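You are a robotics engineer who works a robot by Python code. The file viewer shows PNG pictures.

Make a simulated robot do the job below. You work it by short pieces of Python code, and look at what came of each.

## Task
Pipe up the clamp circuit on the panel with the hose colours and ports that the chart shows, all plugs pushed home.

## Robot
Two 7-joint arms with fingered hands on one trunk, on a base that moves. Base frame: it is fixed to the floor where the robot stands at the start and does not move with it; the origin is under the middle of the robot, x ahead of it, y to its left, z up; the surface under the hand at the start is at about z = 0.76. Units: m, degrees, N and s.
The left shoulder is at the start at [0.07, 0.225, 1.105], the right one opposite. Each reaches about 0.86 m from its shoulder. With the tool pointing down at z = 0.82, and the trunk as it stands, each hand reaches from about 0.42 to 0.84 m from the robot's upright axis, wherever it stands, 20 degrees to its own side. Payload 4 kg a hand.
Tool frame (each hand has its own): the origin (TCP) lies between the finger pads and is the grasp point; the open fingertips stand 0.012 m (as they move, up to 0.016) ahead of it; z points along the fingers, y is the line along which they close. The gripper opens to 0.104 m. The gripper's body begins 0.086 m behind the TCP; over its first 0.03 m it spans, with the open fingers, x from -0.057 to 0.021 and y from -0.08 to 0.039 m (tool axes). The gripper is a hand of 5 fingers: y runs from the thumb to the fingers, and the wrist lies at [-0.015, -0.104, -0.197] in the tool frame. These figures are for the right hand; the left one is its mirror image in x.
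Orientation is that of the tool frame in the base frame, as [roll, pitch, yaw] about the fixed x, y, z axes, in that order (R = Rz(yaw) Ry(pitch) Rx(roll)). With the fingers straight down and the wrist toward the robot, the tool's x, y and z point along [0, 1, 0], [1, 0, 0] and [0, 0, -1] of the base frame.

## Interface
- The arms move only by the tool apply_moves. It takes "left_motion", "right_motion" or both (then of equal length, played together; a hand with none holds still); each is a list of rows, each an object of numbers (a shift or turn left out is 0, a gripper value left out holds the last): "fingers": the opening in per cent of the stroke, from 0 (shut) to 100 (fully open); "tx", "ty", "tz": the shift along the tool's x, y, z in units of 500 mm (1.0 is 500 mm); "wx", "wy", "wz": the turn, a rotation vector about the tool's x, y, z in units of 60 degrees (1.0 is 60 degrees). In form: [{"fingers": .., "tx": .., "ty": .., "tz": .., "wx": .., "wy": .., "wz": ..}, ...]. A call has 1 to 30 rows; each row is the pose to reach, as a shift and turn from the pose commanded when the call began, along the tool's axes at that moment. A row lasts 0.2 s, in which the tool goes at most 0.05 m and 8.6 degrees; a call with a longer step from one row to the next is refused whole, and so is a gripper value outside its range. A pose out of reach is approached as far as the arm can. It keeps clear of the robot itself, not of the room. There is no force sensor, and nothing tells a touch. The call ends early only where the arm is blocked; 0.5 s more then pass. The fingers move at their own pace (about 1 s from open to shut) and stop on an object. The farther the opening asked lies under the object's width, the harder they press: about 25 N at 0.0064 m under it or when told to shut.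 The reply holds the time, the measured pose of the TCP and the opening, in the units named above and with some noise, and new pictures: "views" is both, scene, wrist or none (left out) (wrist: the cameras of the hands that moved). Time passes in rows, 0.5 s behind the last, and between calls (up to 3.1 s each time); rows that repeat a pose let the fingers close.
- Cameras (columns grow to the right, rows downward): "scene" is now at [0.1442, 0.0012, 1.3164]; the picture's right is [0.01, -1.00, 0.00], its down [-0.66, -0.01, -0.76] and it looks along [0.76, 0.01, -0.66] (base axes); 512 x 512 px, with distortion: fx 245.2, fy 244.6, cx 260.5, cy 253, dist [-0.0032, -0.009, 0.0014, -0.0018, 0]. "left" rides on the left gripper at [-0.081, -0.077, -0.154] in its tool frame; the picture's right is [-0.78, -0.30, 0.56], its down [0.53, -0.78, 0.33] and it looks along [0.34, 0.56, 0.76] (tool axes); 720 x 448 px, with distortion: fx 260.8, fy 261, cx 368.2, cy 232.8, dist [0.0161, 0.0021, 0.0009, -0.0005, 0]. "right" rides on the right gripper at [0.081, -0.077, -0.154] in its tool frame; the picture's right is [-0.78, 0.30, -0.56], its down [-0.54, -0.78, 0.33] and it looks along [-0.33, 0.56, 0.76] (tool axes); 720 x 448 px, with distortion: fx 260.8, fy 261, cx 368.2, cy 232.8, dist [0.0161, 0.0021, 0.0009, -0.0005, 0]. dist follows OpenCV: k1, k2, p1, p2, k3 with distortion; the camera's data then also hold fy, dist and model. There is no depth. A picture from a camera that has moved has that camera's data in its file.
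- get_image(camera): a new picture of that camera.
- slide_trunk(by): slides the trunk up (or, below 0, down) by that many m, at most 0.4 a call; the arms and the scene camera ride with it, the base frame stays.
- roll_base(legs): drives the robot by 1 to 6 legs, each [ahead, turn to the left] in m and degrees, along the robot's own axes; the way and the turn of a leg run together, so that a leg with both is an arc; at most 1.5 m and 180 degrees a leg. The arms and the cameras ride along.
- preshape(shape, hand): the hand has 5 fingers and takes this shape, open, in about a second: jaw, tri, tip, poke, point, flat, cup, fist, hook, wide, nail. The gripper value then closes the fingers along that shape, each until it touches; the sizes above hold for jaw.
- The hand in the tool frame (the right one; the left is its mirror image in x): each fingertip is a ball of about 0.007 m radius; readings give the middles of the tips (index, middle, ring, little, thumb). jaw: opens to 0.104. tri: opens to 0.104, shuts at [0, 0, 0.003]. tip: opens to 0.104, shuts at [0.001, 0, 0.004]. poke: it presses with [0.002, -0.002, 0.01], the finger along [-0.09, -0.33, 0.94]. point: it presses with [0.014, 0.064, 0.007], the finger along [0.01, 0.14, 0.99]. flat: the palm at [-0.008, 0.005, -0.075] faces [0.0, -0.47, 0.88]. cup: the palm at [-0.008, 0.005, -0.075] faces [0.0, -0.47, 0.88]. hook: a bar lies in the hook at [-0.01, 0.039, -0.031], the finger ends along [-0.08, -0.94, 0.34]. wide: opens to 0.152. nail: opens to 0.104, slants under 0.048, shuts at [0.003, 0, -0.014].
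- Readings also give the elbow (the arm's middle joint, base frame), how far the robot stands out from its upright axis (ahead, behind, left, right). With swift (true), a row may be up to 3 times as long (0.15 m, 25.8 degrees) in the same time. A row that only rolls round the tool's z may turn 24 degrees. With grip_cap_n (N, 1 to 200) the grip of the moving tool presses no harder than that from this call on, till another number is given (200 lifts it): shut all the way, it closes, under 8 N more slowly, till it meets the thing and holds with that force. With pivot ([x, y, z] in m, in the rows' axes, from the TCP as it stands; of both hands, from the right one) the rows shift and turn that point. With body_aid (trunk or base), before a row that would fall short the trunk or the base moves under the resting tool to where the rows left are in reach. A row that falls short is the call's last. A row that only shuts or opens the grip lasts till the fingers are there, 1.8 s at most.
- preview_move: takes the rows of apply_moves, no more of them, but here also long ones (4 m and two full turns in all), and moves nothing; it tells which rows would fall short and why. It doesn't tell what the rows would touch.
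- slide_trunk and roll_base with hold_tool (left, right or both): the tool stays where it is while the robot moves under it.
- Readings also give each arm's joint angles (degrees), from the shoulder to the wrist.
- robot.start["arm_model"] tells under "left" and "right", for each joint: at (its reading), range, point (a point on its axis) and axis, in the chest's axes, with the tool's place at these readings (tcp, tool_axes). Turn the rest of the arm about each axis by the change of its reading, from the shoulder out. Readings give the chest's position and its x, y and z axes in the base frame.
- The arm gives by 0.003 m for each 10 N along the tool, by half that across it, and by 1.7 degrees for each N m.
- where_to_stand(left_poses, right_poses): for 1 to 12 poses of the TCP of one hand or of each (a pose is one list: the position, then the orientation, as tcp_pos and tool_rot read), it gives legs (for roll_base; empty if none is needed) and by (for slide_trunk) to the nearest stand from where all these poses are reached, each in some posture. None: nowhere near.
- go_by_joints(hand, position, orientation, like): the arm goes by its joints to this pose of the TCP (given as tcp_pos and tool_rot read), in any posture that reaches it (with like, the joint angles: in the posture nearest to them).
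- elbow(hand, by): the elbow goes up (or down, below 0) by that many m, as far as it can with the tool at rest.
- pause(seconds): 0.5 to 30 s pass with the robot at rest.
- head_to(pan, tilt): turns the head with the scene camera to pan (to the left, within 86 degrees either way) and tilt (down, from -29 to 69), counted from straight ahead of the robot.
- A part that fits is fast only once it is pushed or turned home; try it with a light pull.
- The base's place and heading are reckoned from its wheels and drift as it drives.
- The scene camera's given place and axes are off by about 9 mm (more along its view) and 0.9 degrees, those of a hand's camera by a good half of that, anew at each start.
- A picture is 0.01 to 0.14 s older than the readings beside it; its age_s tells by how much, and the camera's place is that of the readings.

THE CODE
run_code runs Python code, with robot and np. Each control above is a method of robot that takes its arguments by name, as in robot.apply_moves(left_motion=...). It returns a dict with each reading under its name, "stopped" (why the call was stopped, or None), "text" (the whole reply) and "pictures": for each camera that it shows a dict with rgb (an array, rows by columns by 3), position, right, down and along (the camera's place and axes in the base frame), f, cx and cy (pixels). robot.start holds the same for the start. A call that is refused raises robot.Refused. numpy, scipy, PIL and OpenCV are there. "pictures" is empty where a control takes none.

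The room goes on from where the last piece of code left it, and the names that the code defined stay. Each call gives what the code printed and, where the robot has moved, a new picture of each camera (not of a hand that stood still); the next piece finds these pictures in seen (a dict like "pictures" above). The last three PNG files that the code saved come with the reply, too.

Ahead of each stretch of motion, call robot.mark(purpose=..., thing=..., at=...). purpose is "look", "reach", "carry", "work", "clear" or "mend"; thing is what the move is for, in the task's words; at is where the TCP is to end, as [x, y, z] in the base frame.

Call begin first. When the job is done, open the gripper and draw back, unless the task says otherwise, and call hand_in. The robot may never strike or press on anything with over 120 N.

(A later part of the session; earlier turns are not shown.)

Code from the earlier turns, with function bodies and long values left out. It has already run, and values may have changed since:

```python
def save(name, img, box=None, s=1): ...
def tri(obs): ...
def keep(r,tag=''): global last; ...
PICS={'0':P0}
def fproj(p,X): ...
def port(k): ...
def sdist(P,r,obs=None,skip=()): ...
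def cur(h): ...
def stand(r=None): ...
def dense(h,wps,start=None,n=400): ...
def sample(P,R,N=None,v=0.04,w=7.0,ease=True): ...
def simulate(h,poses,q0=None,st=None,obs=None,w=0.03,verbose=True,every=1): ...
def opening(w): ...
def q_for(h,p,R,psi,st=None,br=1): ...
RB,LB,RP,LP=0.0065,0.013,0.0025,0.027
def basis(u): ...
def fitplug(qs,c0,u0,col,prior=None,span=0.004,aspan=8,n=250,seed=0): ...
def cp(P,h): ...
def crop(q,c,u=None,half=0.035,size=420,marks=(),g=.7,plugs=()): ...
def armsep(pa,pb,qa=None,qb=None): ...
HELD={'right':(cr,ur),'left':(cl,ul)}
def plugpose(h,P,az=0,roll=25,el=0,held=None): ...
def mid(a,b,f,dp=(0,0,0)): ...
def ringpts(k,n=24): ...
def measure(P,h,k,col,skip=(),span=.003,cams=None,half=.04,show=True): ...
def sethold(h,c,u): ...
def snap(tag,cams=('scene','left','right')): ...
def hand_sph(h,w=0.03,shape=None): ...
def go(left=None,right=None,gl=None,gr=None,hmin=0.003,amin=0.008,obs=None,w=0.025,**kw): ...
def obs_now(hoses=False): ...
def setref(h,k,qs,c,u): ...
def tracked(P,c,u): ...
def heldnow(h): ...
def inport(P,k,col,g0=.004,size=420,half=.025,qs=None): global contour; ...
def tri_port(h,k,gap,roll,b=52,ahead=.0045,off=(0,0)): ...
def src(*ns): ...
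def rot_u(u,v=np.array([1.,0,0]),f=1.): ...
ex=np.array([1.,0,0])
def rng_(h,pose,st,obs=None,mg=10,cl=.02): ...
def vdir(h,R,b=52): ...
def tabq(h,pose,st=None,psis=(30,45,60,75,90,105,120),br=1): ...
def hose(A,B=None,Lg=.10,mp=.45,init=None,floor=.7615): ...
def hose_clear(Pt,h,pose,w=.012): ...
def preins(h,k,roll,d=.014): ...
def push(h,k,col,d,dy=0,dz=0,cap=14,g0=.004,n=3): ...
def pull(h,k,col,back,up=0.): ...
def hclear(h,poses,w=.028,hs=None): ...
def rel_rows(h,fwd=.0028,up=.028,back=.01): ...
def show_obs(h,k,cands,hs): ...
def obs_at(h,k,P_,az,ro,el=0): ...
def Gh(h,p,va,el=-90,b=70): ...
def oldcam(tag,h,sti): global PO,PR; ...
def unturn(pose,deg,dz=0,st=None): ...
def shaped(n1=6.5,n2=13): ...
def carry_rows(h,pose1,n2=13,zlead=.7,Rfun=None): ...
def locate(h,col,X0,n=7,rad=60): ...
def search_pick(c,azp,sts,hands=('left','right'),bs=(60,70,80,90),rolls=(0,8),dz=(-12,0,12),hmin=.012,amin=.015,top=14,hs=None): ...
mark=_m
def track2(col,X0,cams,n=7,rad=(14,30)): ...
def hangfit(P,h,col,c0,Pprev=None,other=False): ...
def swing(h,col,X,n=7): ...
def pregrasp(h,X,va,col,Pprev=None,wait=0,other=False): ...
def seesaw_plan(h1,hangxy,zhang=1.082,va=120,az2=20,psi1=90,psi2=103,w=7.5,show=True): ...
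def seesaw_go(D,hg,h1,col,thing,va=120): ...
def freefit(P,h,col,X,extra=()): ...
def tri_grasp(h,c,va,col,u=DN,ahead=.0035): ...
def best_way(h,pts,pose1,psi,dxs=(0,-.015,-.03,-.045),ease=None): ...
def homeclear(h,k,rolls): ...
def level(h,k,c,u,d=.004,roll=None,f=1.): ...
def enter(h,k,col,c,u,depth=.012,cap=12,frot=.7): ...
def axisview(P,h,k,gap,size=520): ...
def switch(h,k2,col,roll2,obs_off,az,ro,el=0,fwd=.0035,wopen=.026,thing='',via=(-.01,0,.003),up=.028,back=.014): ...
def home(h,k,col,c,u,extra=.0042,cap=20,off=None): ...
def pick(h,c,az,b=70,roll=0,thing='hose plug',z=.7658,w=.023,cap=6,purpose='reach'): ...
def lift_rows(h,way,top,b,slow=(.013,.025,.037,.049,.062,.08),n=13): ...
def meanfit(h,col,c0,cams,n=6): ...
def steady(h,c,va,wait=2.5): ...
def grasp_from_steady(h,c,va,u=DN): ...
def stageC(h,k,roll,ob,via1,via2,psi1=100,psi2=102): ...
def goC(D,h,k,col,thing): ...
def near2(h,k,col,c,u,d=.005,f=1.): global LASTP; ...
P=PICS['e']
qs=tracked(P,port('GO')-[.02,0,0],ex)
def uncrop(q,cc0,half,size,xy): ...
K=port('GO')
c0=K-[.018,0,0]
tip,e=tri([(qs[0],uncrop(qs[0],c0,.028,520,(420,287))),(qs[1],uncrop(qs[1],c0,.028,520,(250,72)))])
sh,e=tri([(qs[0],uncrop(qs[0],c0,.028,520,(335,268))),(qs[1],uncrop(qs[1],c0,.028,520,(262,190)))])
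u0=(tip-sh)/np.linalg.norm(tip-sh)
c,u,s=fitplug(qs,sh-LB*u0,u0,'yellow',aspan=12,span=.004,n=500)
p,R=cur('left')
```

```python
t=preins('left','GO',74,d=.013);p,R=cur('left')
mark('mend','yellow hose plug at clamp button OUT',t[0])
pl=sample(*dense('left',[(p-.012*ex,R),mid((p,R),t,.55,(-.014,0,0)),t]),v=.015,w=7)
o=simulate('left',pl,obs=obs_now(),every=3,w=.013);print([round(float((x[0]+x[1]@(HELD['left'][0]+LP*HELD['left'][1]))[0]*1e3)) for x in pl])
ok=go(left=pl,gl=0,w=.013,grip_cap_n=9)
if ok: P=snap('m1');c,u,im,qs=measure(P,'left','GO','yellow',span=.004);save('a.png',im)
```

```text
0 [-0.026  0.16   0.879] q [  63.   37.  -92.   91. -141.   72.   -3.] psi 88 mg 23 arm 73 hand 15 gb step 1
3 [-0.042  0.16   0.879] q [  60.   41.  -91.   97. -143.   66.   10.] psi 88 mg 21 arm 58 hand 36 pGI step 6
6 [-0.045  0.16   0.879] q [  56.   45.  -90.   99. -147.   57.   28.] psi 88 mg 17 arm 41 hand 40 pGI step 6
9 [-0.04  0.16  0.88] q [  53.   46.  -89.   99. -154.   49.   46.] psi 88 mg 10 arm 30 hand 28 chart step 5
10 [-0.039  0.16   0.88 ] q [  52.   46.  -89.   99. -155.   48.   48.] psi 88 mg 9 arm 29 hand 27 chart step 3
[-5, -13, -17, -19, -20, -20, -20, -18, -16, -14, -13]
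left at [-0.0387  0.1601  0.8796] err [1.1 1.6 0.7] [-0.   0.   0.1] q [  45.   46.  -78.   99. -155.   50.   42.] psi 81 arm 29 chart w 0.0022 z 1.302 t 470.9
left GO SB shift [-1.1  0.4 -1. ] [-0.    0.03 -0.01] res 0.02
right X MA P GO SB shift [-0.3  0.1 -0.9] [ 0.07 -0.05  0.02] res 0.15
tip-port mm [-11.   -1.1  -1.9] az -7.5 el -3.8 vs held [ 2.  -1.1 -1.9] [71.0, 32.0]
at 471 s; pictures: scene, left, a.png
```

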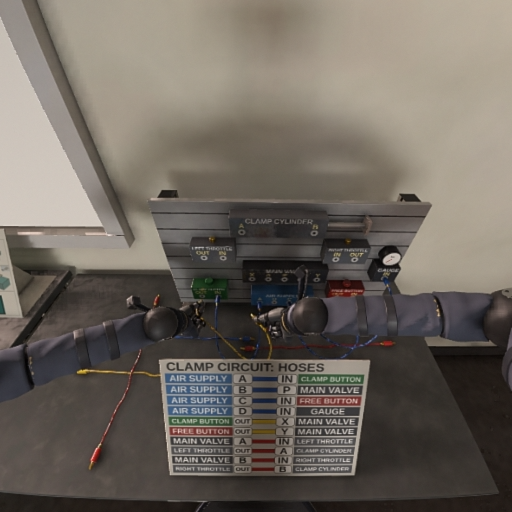

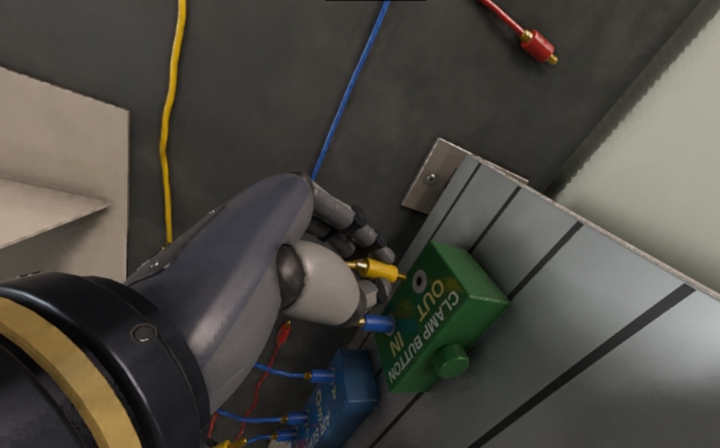

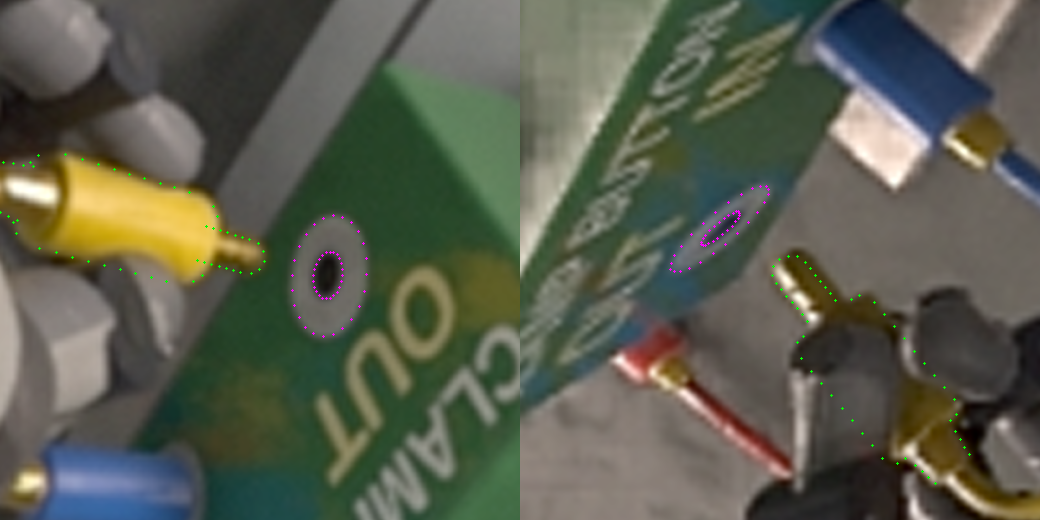

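```python
sethold('left',c,u);print(HELD['left'],last['left_fingertips'])
for ro in(74,85,95):
    ps=plugpose('left',port('GO')-[LB+.006,0,0],0,ro);S_=hand_sph('left',.006);d,who,nm=sdist(S_[:,:3]@ps[1].T+ps[0],S_[:,3],obs_now());i=np.argsort(d)[:4]
    print(ro,[(int(j),int(d[j]*1e3),nm[who[j]]) for j in i]);tabq('left',plugpose('left',port('GO')-[LP+.005,0,0],0,ro),psis=(60,80,100))
```

```text
(array([-0.0021,  0.0024,  0.0006]), array([-0.3014, -0.1851,  0.9354])) [[-0.0089, 0.0102, 0.005], [0.0084, 0.0054, 0.0029], [0.0252, -0.005, -0.0652], [0.0361, -0.0057, -0.0702], [0.002, -0.0095, 0.0026]]
74 [(1, 7, 'gb'), (0, 9, 'gb'), (6, 13, 'gb'), (2, 22, 'gb')]
  psi 60 [  28.   37.  -57.   98. -169.   60.   37.] arm 0 Ez 1.065
  psi 80 [  46.   42.  -82.   98. -166.   56.   55.] arm 7 Ez 1.123
  psi 100 [  65.   41. -108.   98. -164.   52.   73.] arm 13 Ez 1.186
85 [(1, 7, 'gb'), (0, 9, 'gb'), (6, 13, 'gb'), (2, 22, 'gb')]
  psi 60 [  24.   39.  -52.   98. -162.   50.   37.] arm 13 Ez 1.063
  psi 80 [  42.   45.  -77.   98. -163.   45.   57.] arm 19 Ez 1.122
  psi 100 [  63.   45. -106.   98. -166.   41.   79.] arm 23 Ez 1.184
95 [(1, 7, 'gb'), (0, 9, 'gb'), (6, 13, 'gb'), (2, 22, 'gb')]
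  psi 60 [  21.   40.  -47.   97. -153.   41.   34.] arm 31 Ez 1.061
  psi 80 [  39.   47.  -73.   97. -159.   35.   57.] arm 35 Ez 1.119
  psi 100 [  60.   48. -103.   97. -169.   30.   84.] arm 38 Ez 1.179
at 471 s; pictures: none, as the robot has not moved
```

```python
t=plugpose('left',port('GO')-[LP+.006,0,0],-1.5,102);t=(port('GO')-[.006,0,0]-t[1]@(HELD['left'][0]+LP*HELD['left'][1]),t[1]);tabq('left',t,psis=(70,85))
pl=sample(*dense('left',[mid(cur('left'),t,.7,(-.003,0,0)),t]),v=.015,w=6)
ok=go(left=pl,gl=0,w=.008)
if ok:
    P=snap('m1');c,u,im,qs=measure(P,'left','GO','yellow',span=.003,half=.03);save('a.png',im);LASTP=P;setref('left','GO',qs,c,u)
```

```text
psi 70 [  24.   44.  -53.   95. -144.   31.   34.] arm 51 Ez 1.081
  psi 85 [  39.   49.  -75.   95. -154.   25.   57.] arm 54 Ez 1.127
left at [-0.0338  0.1595  0.8805] err [1.4 1.6 0.5] [ 0.1  0.1 -0. ] q [  37.   49.  -72.   95. -152.   26.   53.] psi 82 arm 54 chart w 0.0019 z 1.301 t 472.9
left X MA P MB shift [-0.2 -0.1 -0.3] [ 0.18  0.01 -0.  ] res 0.24
right X MA P GO SB shift [-0.2 -0.1 -1.1] [ 0.09 -0.05  0.04] res 0.15
tip-port mm [-4.7 -0.7  0.6] az -2.5 el -0.8 vs held [ 1.3 -0.7  0.6] [58.0, 35.0]
at 473 s; pictures: scene, left, a.png
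```

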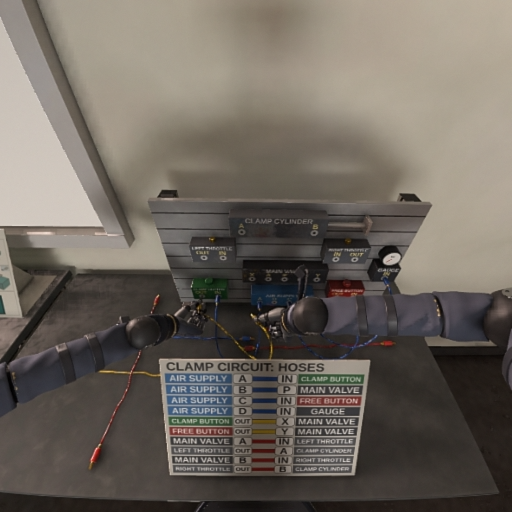

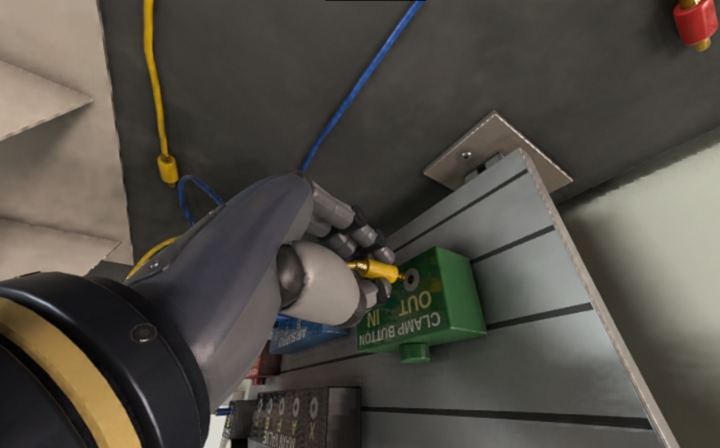

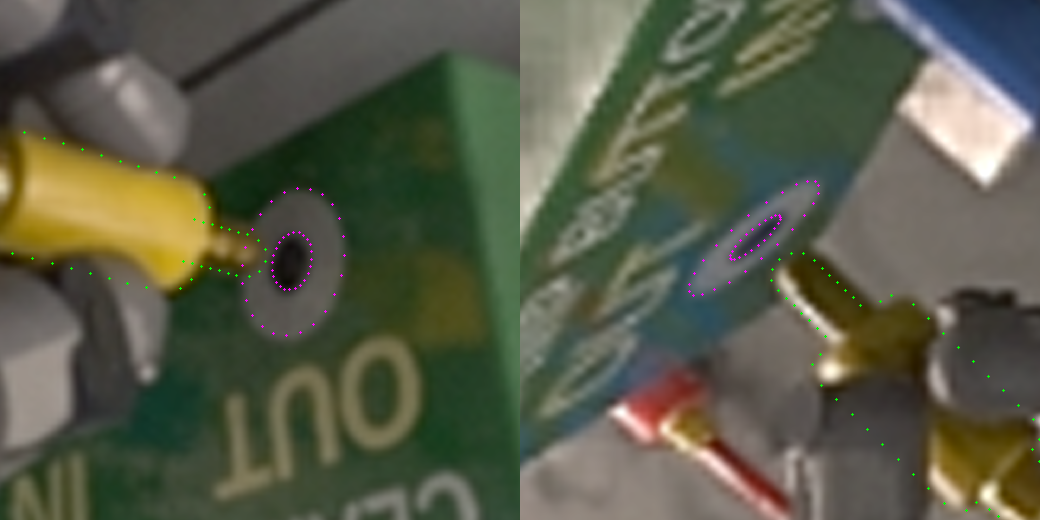

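```python
def start_in(h,k,col,c,u,depth=.004,frot=.5,dtip=(0,0,0),look=True):
    sethold(h,c+np.array(dtip),u);R=rot_u(u,f=frot)@cur(h)[1];ct,ut=HELD[h];uu=R@ut;rows=[]
    for d in(-.003,-.001,.001,.0025,depth):
        f=np.clip((d-.0005)/.007,0,1);w=uu*(1-f)+ex*f;rows.append((port(k)+d*ex-LP*w-R@ct,R))
    ok=go(**{h:rows,'g'+h[0]:0},hmin=-.002,w=.01)
    if look:
        P=snap('e');c,u,im=inport(P,k,col,g0=.014-depth);save('a.png',axisview(P,h,k,.014-depth));return c,u
c,u=start_in('left','GO','yellow',c,u,dtip=(0,0,-.0003))
```

```text
left at [-0.0252  0.1592  0.8799] err [0.8 0.3 0.6] [ 0.2 -0.1  0.1] q [  36.   47.  -70.   94. -153.   26.   54.] psi 80 arm 51 chart w 0.0019 z 1.301 t 474.3
track [-0.5 -0.3  0.3] ncc 0.95
track [ 0.  -0.1 -0.1] ncc 0.96
GO gap 10.5 az 0.4 el -0.6 centre off [-0.1  0.4] [54.0, 27.0]
track [-0.5 -0.3  0.3] ncc 0.95
track [ 0.  -0.1 -0.1] ncc 0.96
at 474 s; pictures: scene, left, a.png
```

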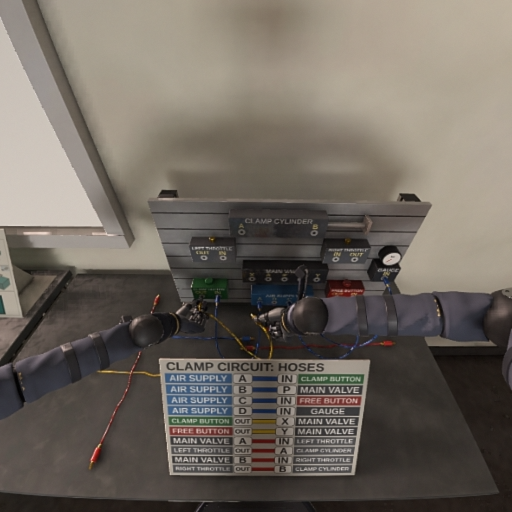

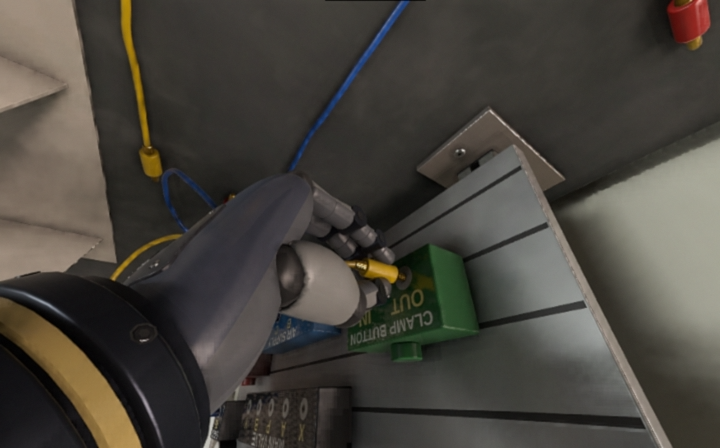

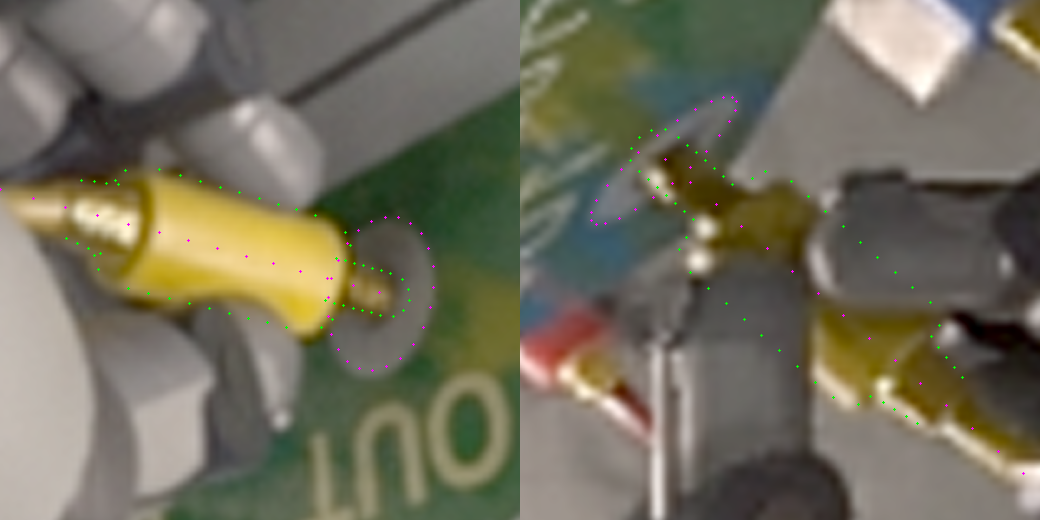

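```python
import time
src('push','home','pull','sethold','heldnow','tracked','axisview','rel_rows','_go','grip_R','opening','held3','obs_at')
P=snap('z');c,u,im=inport(P,'GO','yellow',g0=.0105);save('a.png',im);save('b.png',np.hstack([P['left']['rgb'],P['right']['rgb']]));save('c.png',P['scene']['rgb'],s=1.8)
```

```text
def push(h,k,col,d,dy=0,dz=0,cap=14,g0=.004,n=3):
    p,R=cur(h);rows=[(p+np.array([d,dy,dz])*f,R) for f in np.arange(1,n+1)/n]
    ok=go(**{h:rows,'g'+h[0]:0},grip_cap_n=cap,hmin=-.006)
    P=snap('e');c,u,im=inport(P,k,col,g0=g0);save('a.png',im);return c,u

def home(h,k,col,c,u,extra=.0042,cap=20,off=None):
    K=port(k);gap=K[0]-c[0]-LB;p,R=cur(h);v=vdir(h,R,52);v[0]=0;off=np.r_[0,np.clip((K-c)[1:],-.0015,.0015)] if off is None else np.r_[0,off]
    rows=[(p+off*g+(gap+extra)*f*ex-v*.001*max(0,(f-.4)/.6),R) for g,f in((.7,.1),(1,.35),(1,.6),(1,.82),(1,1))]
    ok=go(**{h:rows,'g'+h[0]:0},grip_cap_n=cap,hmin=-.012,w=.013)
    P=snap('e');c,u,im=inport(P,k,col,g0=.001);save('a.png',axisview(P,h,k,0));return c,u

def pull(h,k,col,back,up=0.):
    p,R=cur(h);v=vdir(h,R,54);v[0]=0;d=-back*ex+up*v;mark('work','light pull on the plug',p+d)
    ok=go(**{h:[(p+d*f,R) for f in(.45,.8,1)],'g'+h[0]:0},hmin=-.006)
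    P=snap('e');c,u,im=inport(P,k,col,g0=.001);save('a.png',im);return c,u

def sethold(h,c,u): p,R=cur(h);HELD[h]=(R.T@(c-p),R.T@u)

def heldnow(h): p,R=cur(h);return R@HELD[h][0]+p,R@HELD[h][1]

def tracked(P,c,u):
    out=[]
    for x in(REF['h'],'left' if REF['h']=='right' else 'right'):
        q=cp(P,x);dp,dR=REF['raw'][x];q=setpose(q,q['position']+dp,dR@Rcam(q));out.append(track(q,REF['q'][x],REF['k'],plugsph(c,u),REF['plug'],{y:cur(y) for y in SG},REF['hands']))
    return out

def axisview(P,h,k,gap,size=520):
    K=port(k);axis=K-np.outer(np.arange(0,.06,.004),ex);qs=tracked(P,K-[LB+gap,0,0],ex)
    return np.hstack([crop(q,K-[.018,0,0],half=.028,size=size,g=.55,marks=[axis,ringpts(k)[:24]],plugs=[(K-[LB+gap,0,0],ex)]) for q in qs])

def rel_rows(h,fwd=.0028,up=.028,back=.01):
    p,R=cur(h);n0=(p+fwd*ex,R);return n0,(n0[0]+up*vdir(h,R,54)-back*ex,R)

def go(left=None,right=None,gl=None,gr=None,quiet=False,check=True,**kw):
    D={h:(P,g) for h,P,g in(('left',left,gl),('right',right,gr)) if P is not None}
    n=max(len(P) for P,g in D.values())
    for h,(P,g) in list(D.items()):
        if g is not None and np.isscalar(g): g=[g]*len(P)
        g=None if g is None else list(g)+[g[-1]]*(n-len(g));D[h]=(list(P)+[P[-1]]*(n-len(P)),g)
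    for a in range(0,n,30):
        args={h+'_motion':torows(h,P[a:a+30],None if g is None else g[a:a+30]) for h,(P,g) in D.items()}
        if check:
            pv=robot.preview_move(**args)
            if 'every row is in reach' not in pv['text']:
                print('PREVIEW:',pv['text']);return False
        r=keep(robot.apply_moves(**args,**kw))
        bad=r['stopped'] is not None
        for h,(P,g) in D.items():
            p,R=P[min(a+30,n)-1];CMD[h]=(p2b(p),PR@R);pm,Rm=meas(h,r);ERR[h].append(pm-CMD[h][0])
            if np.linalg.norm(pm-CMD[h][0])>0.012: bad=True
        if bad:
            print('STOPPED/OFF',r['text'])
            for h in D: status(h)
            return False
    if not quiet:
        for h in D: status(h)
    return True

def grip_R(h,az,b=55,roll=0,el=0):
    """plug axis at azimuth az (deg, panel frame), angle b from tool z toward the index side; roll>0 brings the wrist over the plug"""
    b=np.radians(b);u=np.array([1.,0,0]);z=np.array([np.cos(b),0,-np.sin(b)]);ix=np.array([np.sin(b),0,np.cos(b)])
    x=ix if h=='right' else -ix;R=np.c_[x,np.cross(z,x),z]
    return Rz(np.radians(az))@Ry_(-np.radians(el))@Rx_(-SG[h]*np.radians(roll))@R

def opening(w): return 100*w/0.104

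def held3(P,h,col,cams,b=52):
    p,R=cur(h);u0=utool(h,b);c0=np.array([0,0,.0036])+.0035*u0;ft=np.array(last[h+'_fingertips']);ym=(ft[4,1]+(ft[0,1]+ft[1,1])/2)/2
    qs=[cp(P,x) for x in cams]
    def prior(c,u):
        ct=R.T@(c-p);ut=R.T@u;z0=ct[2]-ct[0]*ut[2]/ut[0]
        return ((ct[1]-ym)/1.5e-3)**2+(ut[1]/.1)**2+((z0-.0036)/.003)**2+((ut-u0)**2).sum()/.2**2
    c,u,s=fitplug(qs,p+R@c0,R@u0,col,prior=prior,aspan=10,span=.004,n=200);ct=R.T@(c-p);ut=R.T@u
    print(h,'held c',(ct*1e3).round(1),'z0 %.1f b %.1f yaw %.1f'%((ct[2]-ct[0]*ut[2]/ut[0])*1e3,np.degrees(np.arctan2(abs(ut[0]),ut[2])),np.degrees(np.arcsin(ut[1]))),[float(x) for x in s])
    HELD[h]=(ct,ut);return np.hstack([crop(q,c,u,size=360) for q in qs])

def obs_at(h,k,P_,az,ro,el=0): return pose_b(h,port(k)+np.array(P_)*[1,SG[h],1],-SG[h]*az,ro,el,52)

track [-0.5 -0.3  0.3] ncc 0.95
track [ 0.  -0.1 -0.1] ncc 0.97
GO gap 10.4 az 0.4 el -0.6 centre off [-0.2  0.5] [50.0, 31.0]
at 474 s; pictures: a.png, b.png, c.png
```

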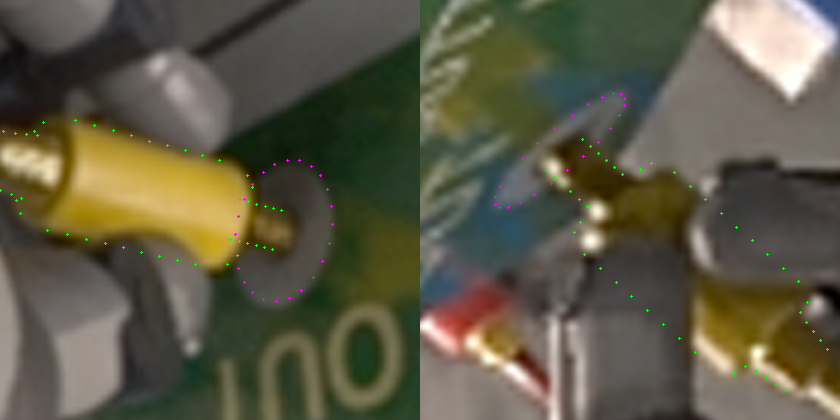

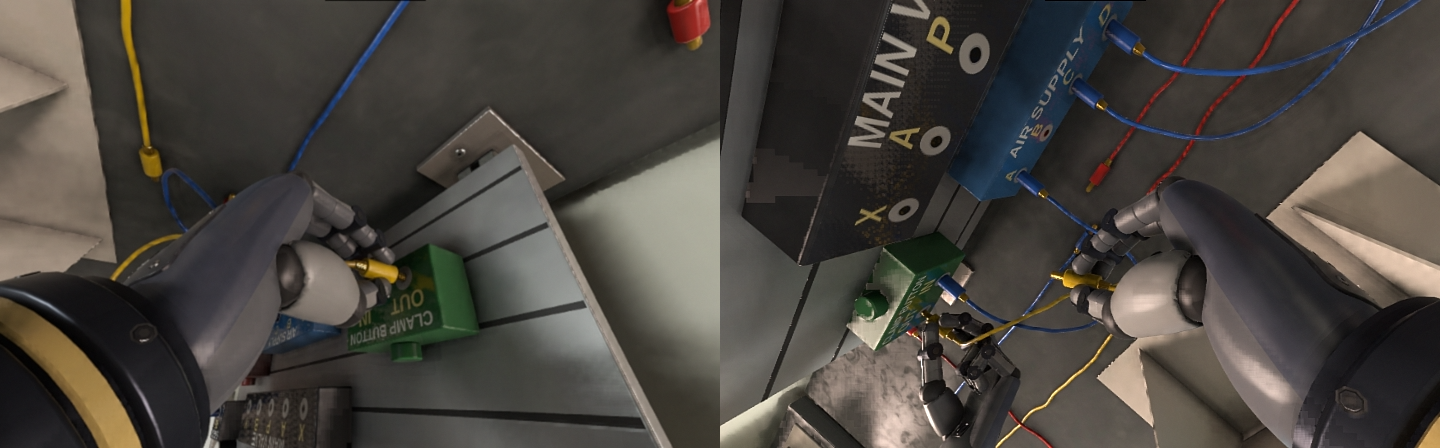

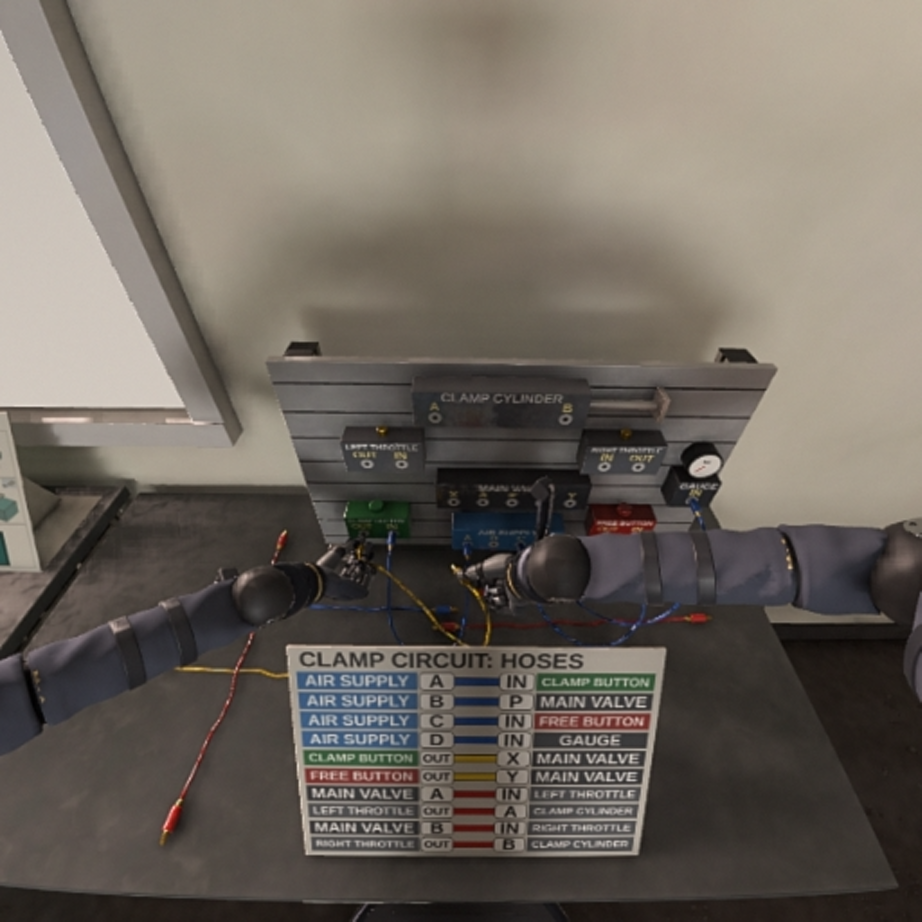

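```python
mark('work','push yellow plug into clamp button OUT',cur('left')[0]+[.006,0,0])
c,u=push('left','GO','yellow',.0062,0.0001,-0.0003,cap=14,g0=.0045,n=3)
print(last['left_fingertips'])
```

```text
left at [-0.019   0.1593  0.8796] err [-0.2 -0.5 -0.2] [0.2 0.  0.2] q [  37.   47.  -71.   93. -152.   26.   53.] psi 80 arm 54 chart w 0.0000 z 1.302 t 475.2
track [-0.5 -0.1 -0.1] ncc 0.93
track [-0.3 -0.1 -0.1] ncc 0.97
GO gap 6.2 az -1.9 el 1.0 centre off [ 0.7 -0.3] [45.0, 24.0]
[[-0.0096, 0.0093, 0.0052], [0.008, 0.0045, 0.003], [0.0252, -0.005, -0.0652], [0.0361, -0.0057, -0.0702], [0.003, -0.0085, 0.0018]]
at 475 s; pictures: scene, left, a.png
```

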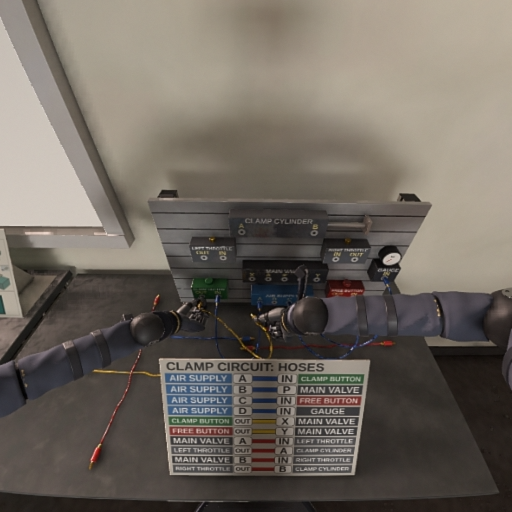

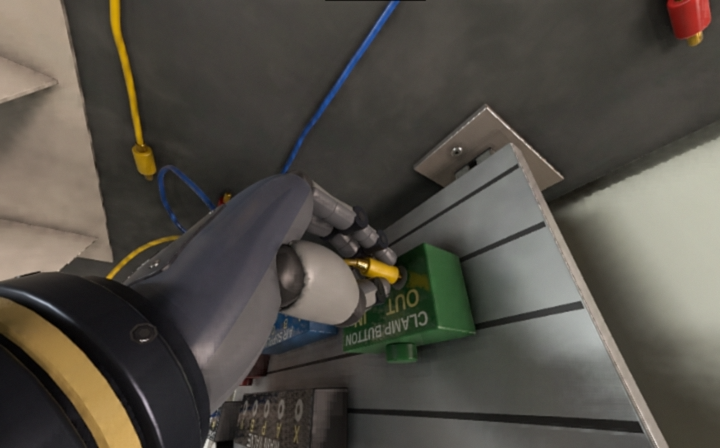

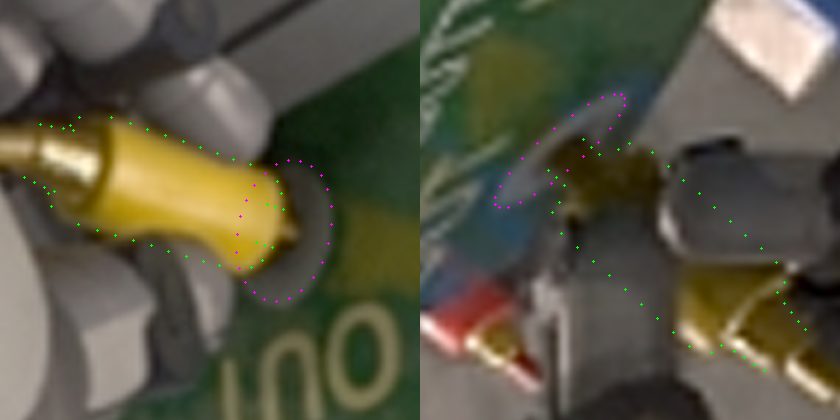

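```python
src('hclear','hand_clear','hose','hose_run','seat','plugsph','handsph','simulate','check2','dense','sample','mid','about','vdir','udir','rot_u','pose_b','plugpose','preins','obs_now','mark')
p,R=cur('left');print(p,R.round(2));t=tri_port('left','GO',.005,30);print(t[0],t[1].round(2))
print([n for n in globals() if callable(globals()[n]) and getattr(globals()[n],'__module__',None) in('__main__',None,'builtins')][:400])
```

```text
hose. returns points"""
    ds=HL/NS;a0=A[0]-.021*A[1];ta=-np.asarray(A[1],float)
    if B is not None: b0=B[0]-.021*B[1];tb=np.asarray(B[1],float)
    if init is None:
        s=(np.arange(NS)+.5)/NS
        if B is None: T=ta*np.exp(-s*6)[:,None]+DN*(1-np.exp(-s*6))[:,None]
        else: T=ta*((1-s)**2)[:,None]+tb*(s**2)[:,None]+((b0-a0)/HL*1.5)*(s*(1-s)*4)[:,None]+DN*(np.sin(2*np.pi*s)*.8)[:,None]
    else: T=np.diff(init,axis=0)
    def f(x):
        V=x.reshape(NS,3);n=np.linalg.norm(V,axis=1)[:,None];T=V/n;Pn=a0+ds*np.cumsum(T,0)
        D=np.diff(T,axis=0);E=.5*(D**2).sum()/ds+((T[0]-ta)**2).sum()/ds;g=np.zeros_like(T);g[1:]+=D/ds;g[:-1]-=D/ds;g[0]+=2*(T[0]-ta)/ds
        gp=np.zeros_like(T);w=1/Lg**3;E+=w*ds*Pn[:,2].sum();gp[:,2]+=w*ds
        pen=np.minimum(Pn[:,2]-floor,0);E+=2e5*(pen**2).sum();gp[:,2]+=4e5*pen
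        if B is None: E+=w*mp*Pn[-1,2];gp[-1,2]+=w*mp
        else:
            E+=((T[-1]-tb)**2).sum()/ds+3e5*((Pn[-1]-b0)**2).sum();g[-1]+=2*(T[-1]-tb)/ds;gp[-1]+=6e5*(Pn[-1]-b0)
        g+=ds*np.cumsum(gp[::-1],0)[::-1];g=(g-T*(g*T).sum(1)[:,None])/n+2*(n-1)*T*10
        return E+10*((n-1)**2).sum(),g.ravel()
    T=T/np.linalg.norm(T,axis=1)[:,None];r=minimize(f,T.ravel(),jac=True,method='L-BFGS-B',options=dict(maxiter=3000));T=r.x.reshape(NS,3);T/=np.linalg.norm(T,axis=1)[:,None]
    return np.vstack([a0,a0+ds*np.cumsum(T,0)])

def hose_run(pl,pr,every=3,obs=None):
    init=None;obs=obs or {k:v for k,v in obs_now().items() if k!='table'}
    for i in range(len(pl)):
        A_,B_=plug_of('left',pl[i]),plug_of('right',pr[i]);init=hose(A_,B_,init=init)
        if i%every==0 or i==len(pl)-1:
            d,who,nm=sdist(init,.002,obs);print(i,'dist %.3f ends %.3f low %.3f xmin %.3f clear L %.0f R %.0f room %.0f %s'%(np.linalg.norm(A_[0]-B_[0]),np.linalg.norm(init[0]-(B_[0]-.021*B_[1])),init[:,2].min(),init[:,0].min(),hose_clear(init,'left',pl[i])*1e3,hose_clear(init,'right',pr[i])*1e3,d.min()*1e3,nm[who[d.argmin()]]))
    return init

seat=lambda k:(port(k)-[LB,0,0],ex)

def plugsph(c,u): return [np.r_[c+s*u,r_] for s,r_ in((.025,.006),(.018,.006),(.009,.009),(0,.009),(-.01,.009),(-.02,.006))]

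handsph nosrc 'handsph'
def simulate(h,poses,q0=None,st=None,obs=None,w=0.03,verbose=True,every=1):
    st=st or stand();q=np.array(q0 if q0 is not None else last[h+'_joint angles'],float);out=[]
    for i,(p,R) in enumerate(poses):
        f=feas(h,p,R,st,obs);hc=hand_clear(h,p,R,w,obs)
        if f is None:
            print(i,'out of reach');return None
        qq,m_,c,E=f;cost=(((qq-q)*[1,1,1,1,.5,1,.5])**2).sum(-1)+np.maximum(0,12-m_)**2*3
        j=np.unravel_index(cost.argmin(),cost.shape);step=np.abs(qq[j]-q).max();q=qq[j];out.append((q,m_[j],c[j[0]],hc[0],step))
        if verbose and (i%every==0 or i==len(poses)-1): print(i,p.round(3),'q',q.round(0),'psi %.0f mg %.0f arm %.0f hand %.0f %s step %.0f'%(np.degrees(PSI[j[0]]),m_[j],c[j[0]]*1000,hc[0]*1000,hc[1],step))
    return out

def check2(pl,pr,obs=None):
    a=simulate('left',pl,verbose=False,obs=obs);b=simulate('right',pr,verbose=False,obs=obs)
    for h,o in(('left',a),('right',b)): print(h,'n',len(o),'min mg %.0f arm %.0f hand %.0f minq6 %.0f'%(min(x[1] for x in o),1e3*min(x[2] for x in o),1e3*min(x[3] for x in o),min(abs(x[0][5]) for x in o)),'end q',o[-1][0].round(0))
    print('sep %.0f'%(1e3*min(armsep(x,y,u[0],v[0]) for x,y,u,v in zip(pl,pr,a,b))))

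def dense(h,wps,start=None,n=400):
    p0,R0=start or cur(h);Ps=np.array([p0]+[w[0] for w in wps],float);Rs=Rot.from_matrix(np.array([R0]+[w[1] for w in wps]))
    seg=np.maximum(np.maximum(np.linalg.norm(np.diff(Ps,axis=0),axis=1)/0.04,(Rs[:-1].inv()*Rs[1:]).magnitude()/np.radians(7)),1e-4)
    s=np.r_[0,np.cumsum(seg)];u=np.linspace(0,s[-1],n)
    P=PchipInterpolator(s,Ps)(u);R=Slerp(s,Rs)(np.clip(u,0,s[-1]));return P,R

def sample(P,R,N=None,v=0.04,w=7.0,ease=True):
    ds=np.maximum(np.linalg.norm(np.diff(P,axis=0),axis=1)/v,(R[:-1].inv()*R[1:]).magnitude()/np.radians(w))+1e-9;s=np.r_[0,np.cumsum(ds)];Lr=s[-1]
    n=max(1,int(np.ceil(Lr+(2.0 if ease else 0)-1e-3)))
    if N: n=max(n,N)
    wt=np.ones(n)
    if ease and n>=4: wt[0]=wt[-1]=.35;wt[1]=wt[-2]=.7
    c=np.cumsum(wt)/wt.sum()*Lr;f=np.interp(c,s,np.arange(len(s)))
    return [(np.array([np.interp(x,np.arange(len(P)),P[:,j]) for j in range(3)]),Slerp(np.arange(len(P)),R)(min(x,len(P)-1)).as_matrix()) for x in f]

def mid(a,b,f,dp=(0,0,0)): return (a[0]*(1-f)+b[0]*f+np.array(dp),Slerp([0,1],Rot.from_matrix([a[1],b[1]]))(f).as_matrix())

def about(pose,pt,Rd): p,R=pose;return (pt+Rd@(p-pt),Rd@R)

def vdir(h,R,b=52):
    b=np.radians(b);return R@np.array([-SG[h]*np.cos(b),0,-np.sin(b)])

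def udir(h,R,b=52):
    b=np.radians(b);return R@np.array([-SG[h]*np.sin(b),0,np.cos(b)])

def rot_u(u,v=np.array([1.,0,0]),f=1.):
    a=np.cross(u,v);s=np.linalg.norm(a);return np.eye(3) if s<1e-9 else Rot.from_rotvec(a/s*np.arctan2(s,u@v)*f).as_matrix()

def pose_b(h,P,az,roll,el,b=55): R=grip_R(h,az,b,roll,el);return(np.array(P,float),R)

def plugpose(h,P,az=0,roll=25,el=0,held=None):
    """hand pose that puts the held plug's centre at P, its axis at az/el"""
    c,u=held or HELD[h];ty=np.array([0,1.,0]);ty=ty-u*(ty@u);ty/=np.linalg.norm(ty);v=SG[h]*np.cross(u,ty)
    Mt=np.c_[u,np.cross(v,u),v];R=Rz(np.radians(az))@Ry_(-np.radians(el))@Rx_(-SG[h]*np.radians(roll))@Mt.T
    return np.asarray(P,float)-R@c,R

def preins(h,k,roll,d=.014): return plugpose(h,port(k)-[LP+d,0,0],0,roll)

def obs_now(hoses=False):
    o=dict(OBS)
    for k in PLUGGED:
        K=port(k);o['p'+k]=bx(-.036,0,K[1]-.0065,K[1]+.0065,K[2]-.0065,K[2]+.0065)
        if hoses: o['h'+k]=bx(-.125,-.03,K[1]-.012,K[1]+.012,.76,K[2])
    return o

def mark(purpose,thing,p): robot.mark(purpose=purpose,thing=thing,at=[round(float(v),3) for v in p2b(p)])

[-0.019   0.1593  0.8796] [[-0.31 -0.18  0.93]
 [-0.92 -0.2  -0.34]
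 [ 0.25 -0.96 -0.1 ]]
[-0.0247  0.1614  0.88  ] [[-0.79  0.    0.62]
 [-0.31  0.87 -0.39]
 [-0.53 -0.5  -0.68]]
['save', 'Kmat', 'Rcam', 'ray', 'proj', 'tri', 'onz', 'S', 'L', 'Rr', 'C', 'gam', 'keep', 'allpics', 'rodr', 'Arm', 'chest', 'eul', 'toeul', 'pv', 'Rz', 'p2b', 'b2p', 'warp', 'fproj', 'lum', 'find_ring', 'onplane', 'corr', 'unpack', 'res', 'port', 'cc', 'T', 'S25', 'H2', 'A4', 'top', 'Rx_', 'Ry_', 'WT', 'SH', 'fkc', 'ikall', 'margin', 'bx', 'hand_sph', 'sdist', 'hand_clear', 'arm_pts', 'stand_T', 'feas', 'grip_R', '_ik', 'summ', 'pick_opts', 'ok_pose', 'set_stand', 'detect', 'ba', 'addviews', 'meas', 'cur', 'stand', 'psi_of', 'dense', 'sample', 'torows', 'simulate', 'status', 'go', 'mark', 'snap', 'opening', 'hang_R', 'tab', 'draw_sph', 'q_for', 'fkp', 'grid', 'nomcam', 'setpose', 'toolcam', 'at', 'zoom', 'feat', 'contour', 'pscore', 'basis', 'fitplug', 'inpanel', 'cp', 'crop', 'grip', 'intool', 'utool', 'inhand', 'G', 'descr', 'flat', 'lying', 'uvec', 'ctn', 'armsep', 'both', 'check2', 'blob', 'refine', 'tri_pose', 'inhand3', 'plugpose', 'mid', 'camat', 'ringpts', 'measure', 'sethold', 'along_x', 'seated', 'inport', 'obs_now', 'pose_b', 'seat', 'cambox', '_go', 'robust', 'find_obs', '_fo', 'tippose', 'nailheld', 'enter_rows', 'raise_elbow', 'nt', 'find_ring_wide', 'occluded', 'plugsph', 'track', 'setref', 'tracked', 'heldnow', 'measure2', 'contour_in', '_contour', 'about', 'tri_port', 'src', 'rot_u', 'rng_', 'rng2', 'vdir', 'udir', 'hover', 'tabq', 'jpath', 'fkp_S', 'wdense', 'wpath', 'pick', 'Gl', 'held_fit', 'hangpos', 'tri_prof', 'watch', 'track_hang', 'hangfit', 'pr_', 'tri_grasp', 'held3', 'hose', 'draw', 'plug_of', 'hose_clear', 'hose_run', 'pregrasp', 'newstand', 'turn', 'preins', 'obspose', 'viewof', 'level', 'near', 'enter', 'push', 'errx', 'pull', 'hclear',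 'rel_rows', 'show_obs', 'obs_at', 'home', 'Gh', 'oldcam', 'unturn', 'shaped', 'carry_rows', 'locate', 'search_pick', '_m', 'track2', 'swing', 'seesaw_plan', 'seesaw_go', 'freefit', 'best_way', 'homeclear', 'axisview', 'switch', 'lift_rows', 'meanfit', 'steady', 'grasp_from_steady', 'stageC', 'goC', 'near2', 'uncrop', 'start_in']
at 475 s; pictures: none, as the robot has not moved
```

```python
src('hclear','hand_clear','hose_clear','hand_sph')
K=port('GO');H=hose((K-[LB+.006,0,0],ex),heldnow('right'))
print(H[::4].round(3))
p,R=cur('left')
for ro in(30,45,60,75,90,100):
    t=tri_port('left','GO',.0055,ro)
    n1=(p-.004*ex,R)
    m=mid(n1,t,.55);m=(m[0]-.006*ex+.004*vdir('left',m[1]),m[1])
    rows=sample(*dense('left',[n1,m,t]),w=8)
    o=simulate('left',rows,verbose=False)
    print(ro,len(rows),'mg %.0f arm %.0f hand %.0f'%(min(x[1] for x in o),1e3*min(x[2] for x in o),1e3*min(x[3] for x in o)),o[-1][0].round(0),'hose',[round(1e3*hose_clear(H,'left',r)) for r in rows])
```

```text
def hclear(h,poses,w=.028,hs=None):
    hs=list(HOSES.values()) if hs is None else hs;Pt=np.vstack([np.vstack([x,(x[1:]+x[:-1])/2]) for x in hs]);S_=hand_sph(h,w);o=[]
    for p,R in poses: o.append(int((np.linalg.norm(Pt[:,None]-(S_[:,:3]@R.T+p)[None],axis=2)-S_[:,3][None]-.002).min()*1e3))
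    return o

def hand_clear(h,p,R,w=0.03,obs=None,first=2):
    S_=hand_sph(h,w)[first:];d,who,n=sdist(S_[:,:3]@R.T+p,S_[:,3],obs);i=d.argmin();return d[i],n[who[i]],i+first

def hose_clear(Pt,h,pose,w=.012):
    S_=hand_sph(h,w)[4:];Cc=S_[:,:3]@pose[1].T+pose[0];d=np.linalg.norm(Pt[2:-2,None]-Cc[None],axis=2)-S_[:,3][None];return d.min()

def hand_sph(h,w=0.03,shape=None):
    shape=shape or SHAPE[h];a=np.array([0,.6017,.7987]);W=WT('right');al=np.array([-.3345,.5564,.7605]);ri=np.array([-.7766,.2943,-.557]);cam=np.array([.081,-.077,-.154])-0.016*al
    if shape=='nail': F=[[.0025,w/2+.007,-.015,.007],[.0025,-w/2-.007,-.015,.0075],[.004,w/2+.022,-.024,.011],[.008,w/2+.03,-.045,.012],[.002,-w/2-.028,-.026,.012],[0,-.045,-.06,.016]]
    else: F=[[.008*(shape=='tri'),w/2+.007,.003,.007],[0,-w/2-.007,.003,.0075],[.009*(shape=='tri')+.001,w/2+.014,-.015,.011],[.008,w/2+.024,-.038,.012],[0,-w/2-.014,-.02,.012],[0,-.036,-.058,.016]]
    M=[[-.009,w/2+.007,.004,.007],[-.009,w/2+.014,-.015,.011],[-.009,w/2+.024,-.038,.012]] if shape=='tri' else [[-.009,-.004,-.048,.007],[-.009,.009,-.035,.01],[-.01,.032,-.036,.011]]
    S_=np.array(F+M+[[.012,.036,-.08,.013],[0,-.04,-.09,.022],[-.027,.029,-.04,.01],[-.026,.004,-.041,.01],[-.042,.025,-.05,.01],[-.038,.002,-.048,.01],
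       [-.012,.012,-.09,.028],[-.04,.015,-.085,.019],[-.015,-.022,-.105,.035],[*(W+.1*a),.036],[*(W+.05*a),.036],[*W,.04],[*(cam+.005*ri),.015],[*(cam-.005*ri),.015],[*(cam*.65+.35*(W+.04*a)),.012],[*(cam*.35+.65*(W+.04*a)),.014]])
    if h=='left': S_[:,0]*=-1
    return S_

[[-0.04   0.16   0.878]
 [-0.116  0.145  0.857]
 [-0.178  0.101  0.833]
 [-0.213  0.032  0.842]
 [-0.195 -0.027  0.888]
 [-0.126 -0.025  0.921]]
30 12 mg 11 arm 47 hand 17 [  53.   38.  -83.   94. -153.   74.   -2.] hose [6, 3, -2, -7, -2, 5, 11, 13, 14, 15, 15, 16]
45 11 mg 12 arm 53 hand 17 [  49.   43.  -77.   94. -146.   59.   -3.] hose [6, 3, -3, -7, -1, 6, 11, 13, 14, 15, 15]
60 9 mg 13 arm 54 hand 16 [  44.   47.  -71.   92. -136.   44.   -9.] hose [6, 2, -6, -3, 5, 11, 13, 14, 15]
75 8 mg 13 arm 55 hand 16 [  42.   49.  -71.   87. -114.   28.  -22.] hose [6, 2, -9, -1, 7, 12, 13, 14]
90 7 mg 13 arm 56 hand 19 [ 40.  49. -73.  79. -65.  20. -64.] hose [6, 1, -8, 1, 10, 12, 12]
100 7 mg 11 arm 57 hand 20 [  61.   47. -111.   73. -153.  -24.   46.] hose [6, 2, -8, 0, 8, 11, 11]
at 475 s; pictures: none, as the robot has not moved
```

```python
def hwho(H,h,pose,w):
    S_=hand_sph(h,w);Pt=np.vstack([H,(H[1:]+H[:-1])/2]);d=(np.linalg.norm(Pt[:,None]-(S_[:,:3]@pose[1].T+pose[0])[None],axis=2)-S_[:,3][None]-.002).min(0);return int(d.min()*1e3),int(d.argmin())
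PLG=np.array([K-[.006+s,0,0] for s in np.arange(0,.036,.003)])
for ro in(45,60):
  for dv in(0,.006,.012):
    t=tri_port('left','GO',.0055,ro)
    n1=(p-.003*ex,R)
    m=mid(n1,t,.5);m=(m[0]-.004*ex+dv*vdir('left',m[1],35),m[1])
    rows=sample(*dense('left',[n1,m,t]),w=8)
    print(ro,dv,[hwho(H,'left',r,.032) for r in rows],[hwho(PLG,'left',r,.032)[0]-4 for r in rows])
print(R.T@(H[:5]-p).T)
```

```text
45 0 [(3, 12), (1, 11), (-2, 13), (-8, 13), (-5, 13), (0, 13), (4, 12), (6, 12), (9, 12), (11, 12), (12, 12)] [8, 8, 9, 9, 9, 9, 9, 9, 9, 9, 9]
45 0.006 [(3, 12), (0, 11), (-4, 13), (-6, 13), (0, 13), (5, 13), (8, 12), (10, 12), (11, 12), (11, 12), (12, 12)] [8, 8, 8, 7, 7, 8, 9, 9, 9, 9, 9]
45 0.012 [(3, 12), (0, 11), (-5, 13), (-3, 13), (4, 13), (10, 13), (13, 12), (14, 12), (13, 12), (12, 12), (12, 12)] [8, 8, 6, 5, 7, 8, 10, 9, 8, 8, 9]
60 0 [(3, 12), (1, 11), (-5, 13), (-8, 13), (0, 13), (4, 12), (7, 12), (10, 12), (11, 12)] [8, 9, 9, 9, 9, 9, 9, 9, 9]
60 0.006 [(3, 12), (0, 11), (-7, 13), (-2, 13), (4, 13), (8, 12), (10, 12), (11, 12), (11, 12)] [8, 8, 8, 7, 8, 9, 9, 9, 9]
60 0.012 [(3, 12), (0, 11), (-6, 13), (1, 13), (9, 13), (13, 12), (13, 12), (12, 12), (11, 12)] [8, 8, 6, 7, 8, 10, 9, 9, 9]
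[[ 0.0053  0.0119  0.0192  0.0274  0.0368]
 [ 0.0055  0.0112  0.0199  0.0304  0.0419]
 [-0.0197 -0.0379 -0.0546 -0.0697 -0.0833]]
at 475 s; pictures: none, as the robot has not moved
```

```python
P=PICS['e'];q=cp(P,'right');q2=cp(P,'scene')
im=np.hstack([crop(q,K-[.05,0,0],half=.07,size=700,marks=[H],g=.55),crop(q2,K-[.05,0,0],half=.09,size=700,marks=[H],g=.55)]);save('a.png',im)
```

```text
at 475 s; pictures: a.png
```

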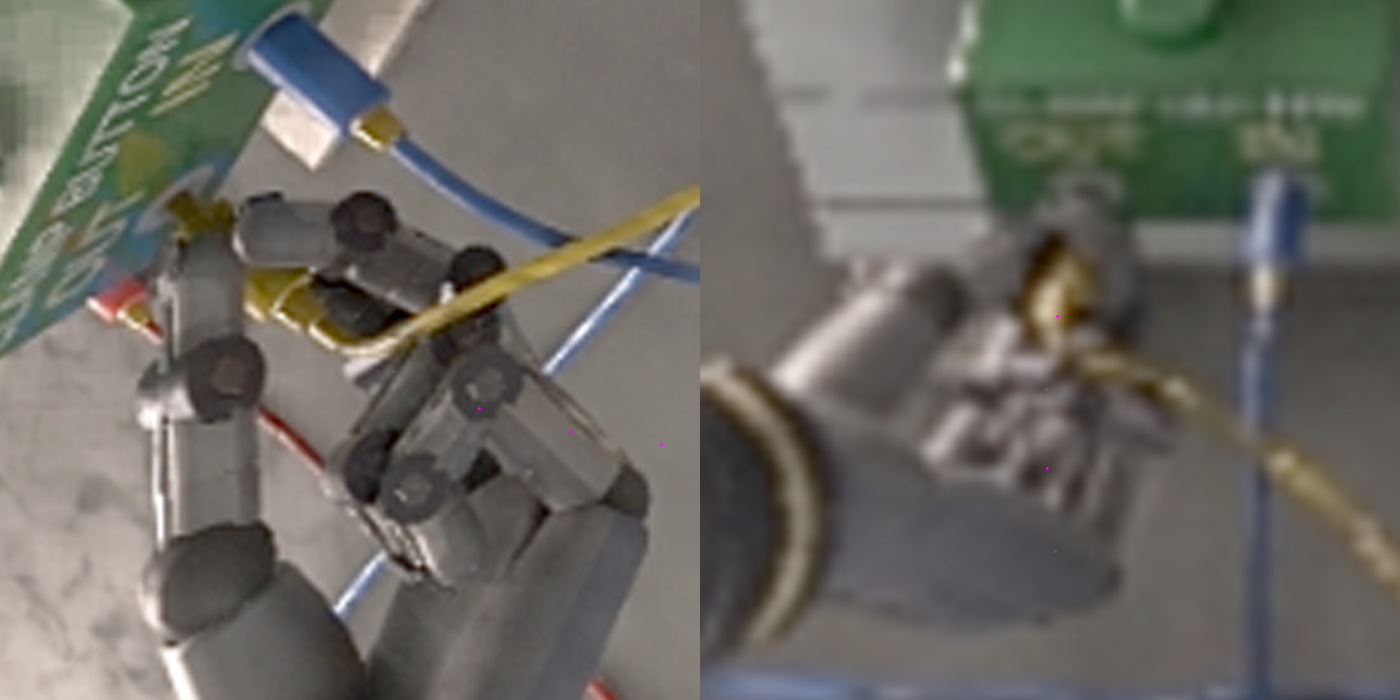

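```python
t=tri_port('left','GO',.006,50)
m=mid((p,R),t,.5);m=(m[0]-.004*ex+.005*vdir('left',m[1],35),m[1])
rows=[(p,R)]*2+sample(*dense('left',[m,t]),w=8)
mark('mend','re-grip the twisted yellow plug at clamp button OUT',t[0])
ok=go(left=rows,gl=opening(.030),hmin=-.002,grip_cap_n=6,w=.02)
P=snap('e');c,u,im=inport(P,'GO','yellow',g0=.006);save('a.png',im)
```

```text
left at [-0.0257  0.1622  0.8794] err [2.  1.3 0.3] [ 0.2 -0.1  0.3] q [  62.   46.  -95.   94. -141.   48.    7.] psi 94 arm 72 chart w 0.0322 z 1.302 t 478.6
track [-0.2  0.   0.1] ncc 0.80
track [-0.1  0.   0. ] ncc 0.97
GO gap 6.4 az 1.4 el 3.2 centre off [-0.6 -1. ] [58.0, 39.0]
at 479 s; pictures: scene, left, a.png
```

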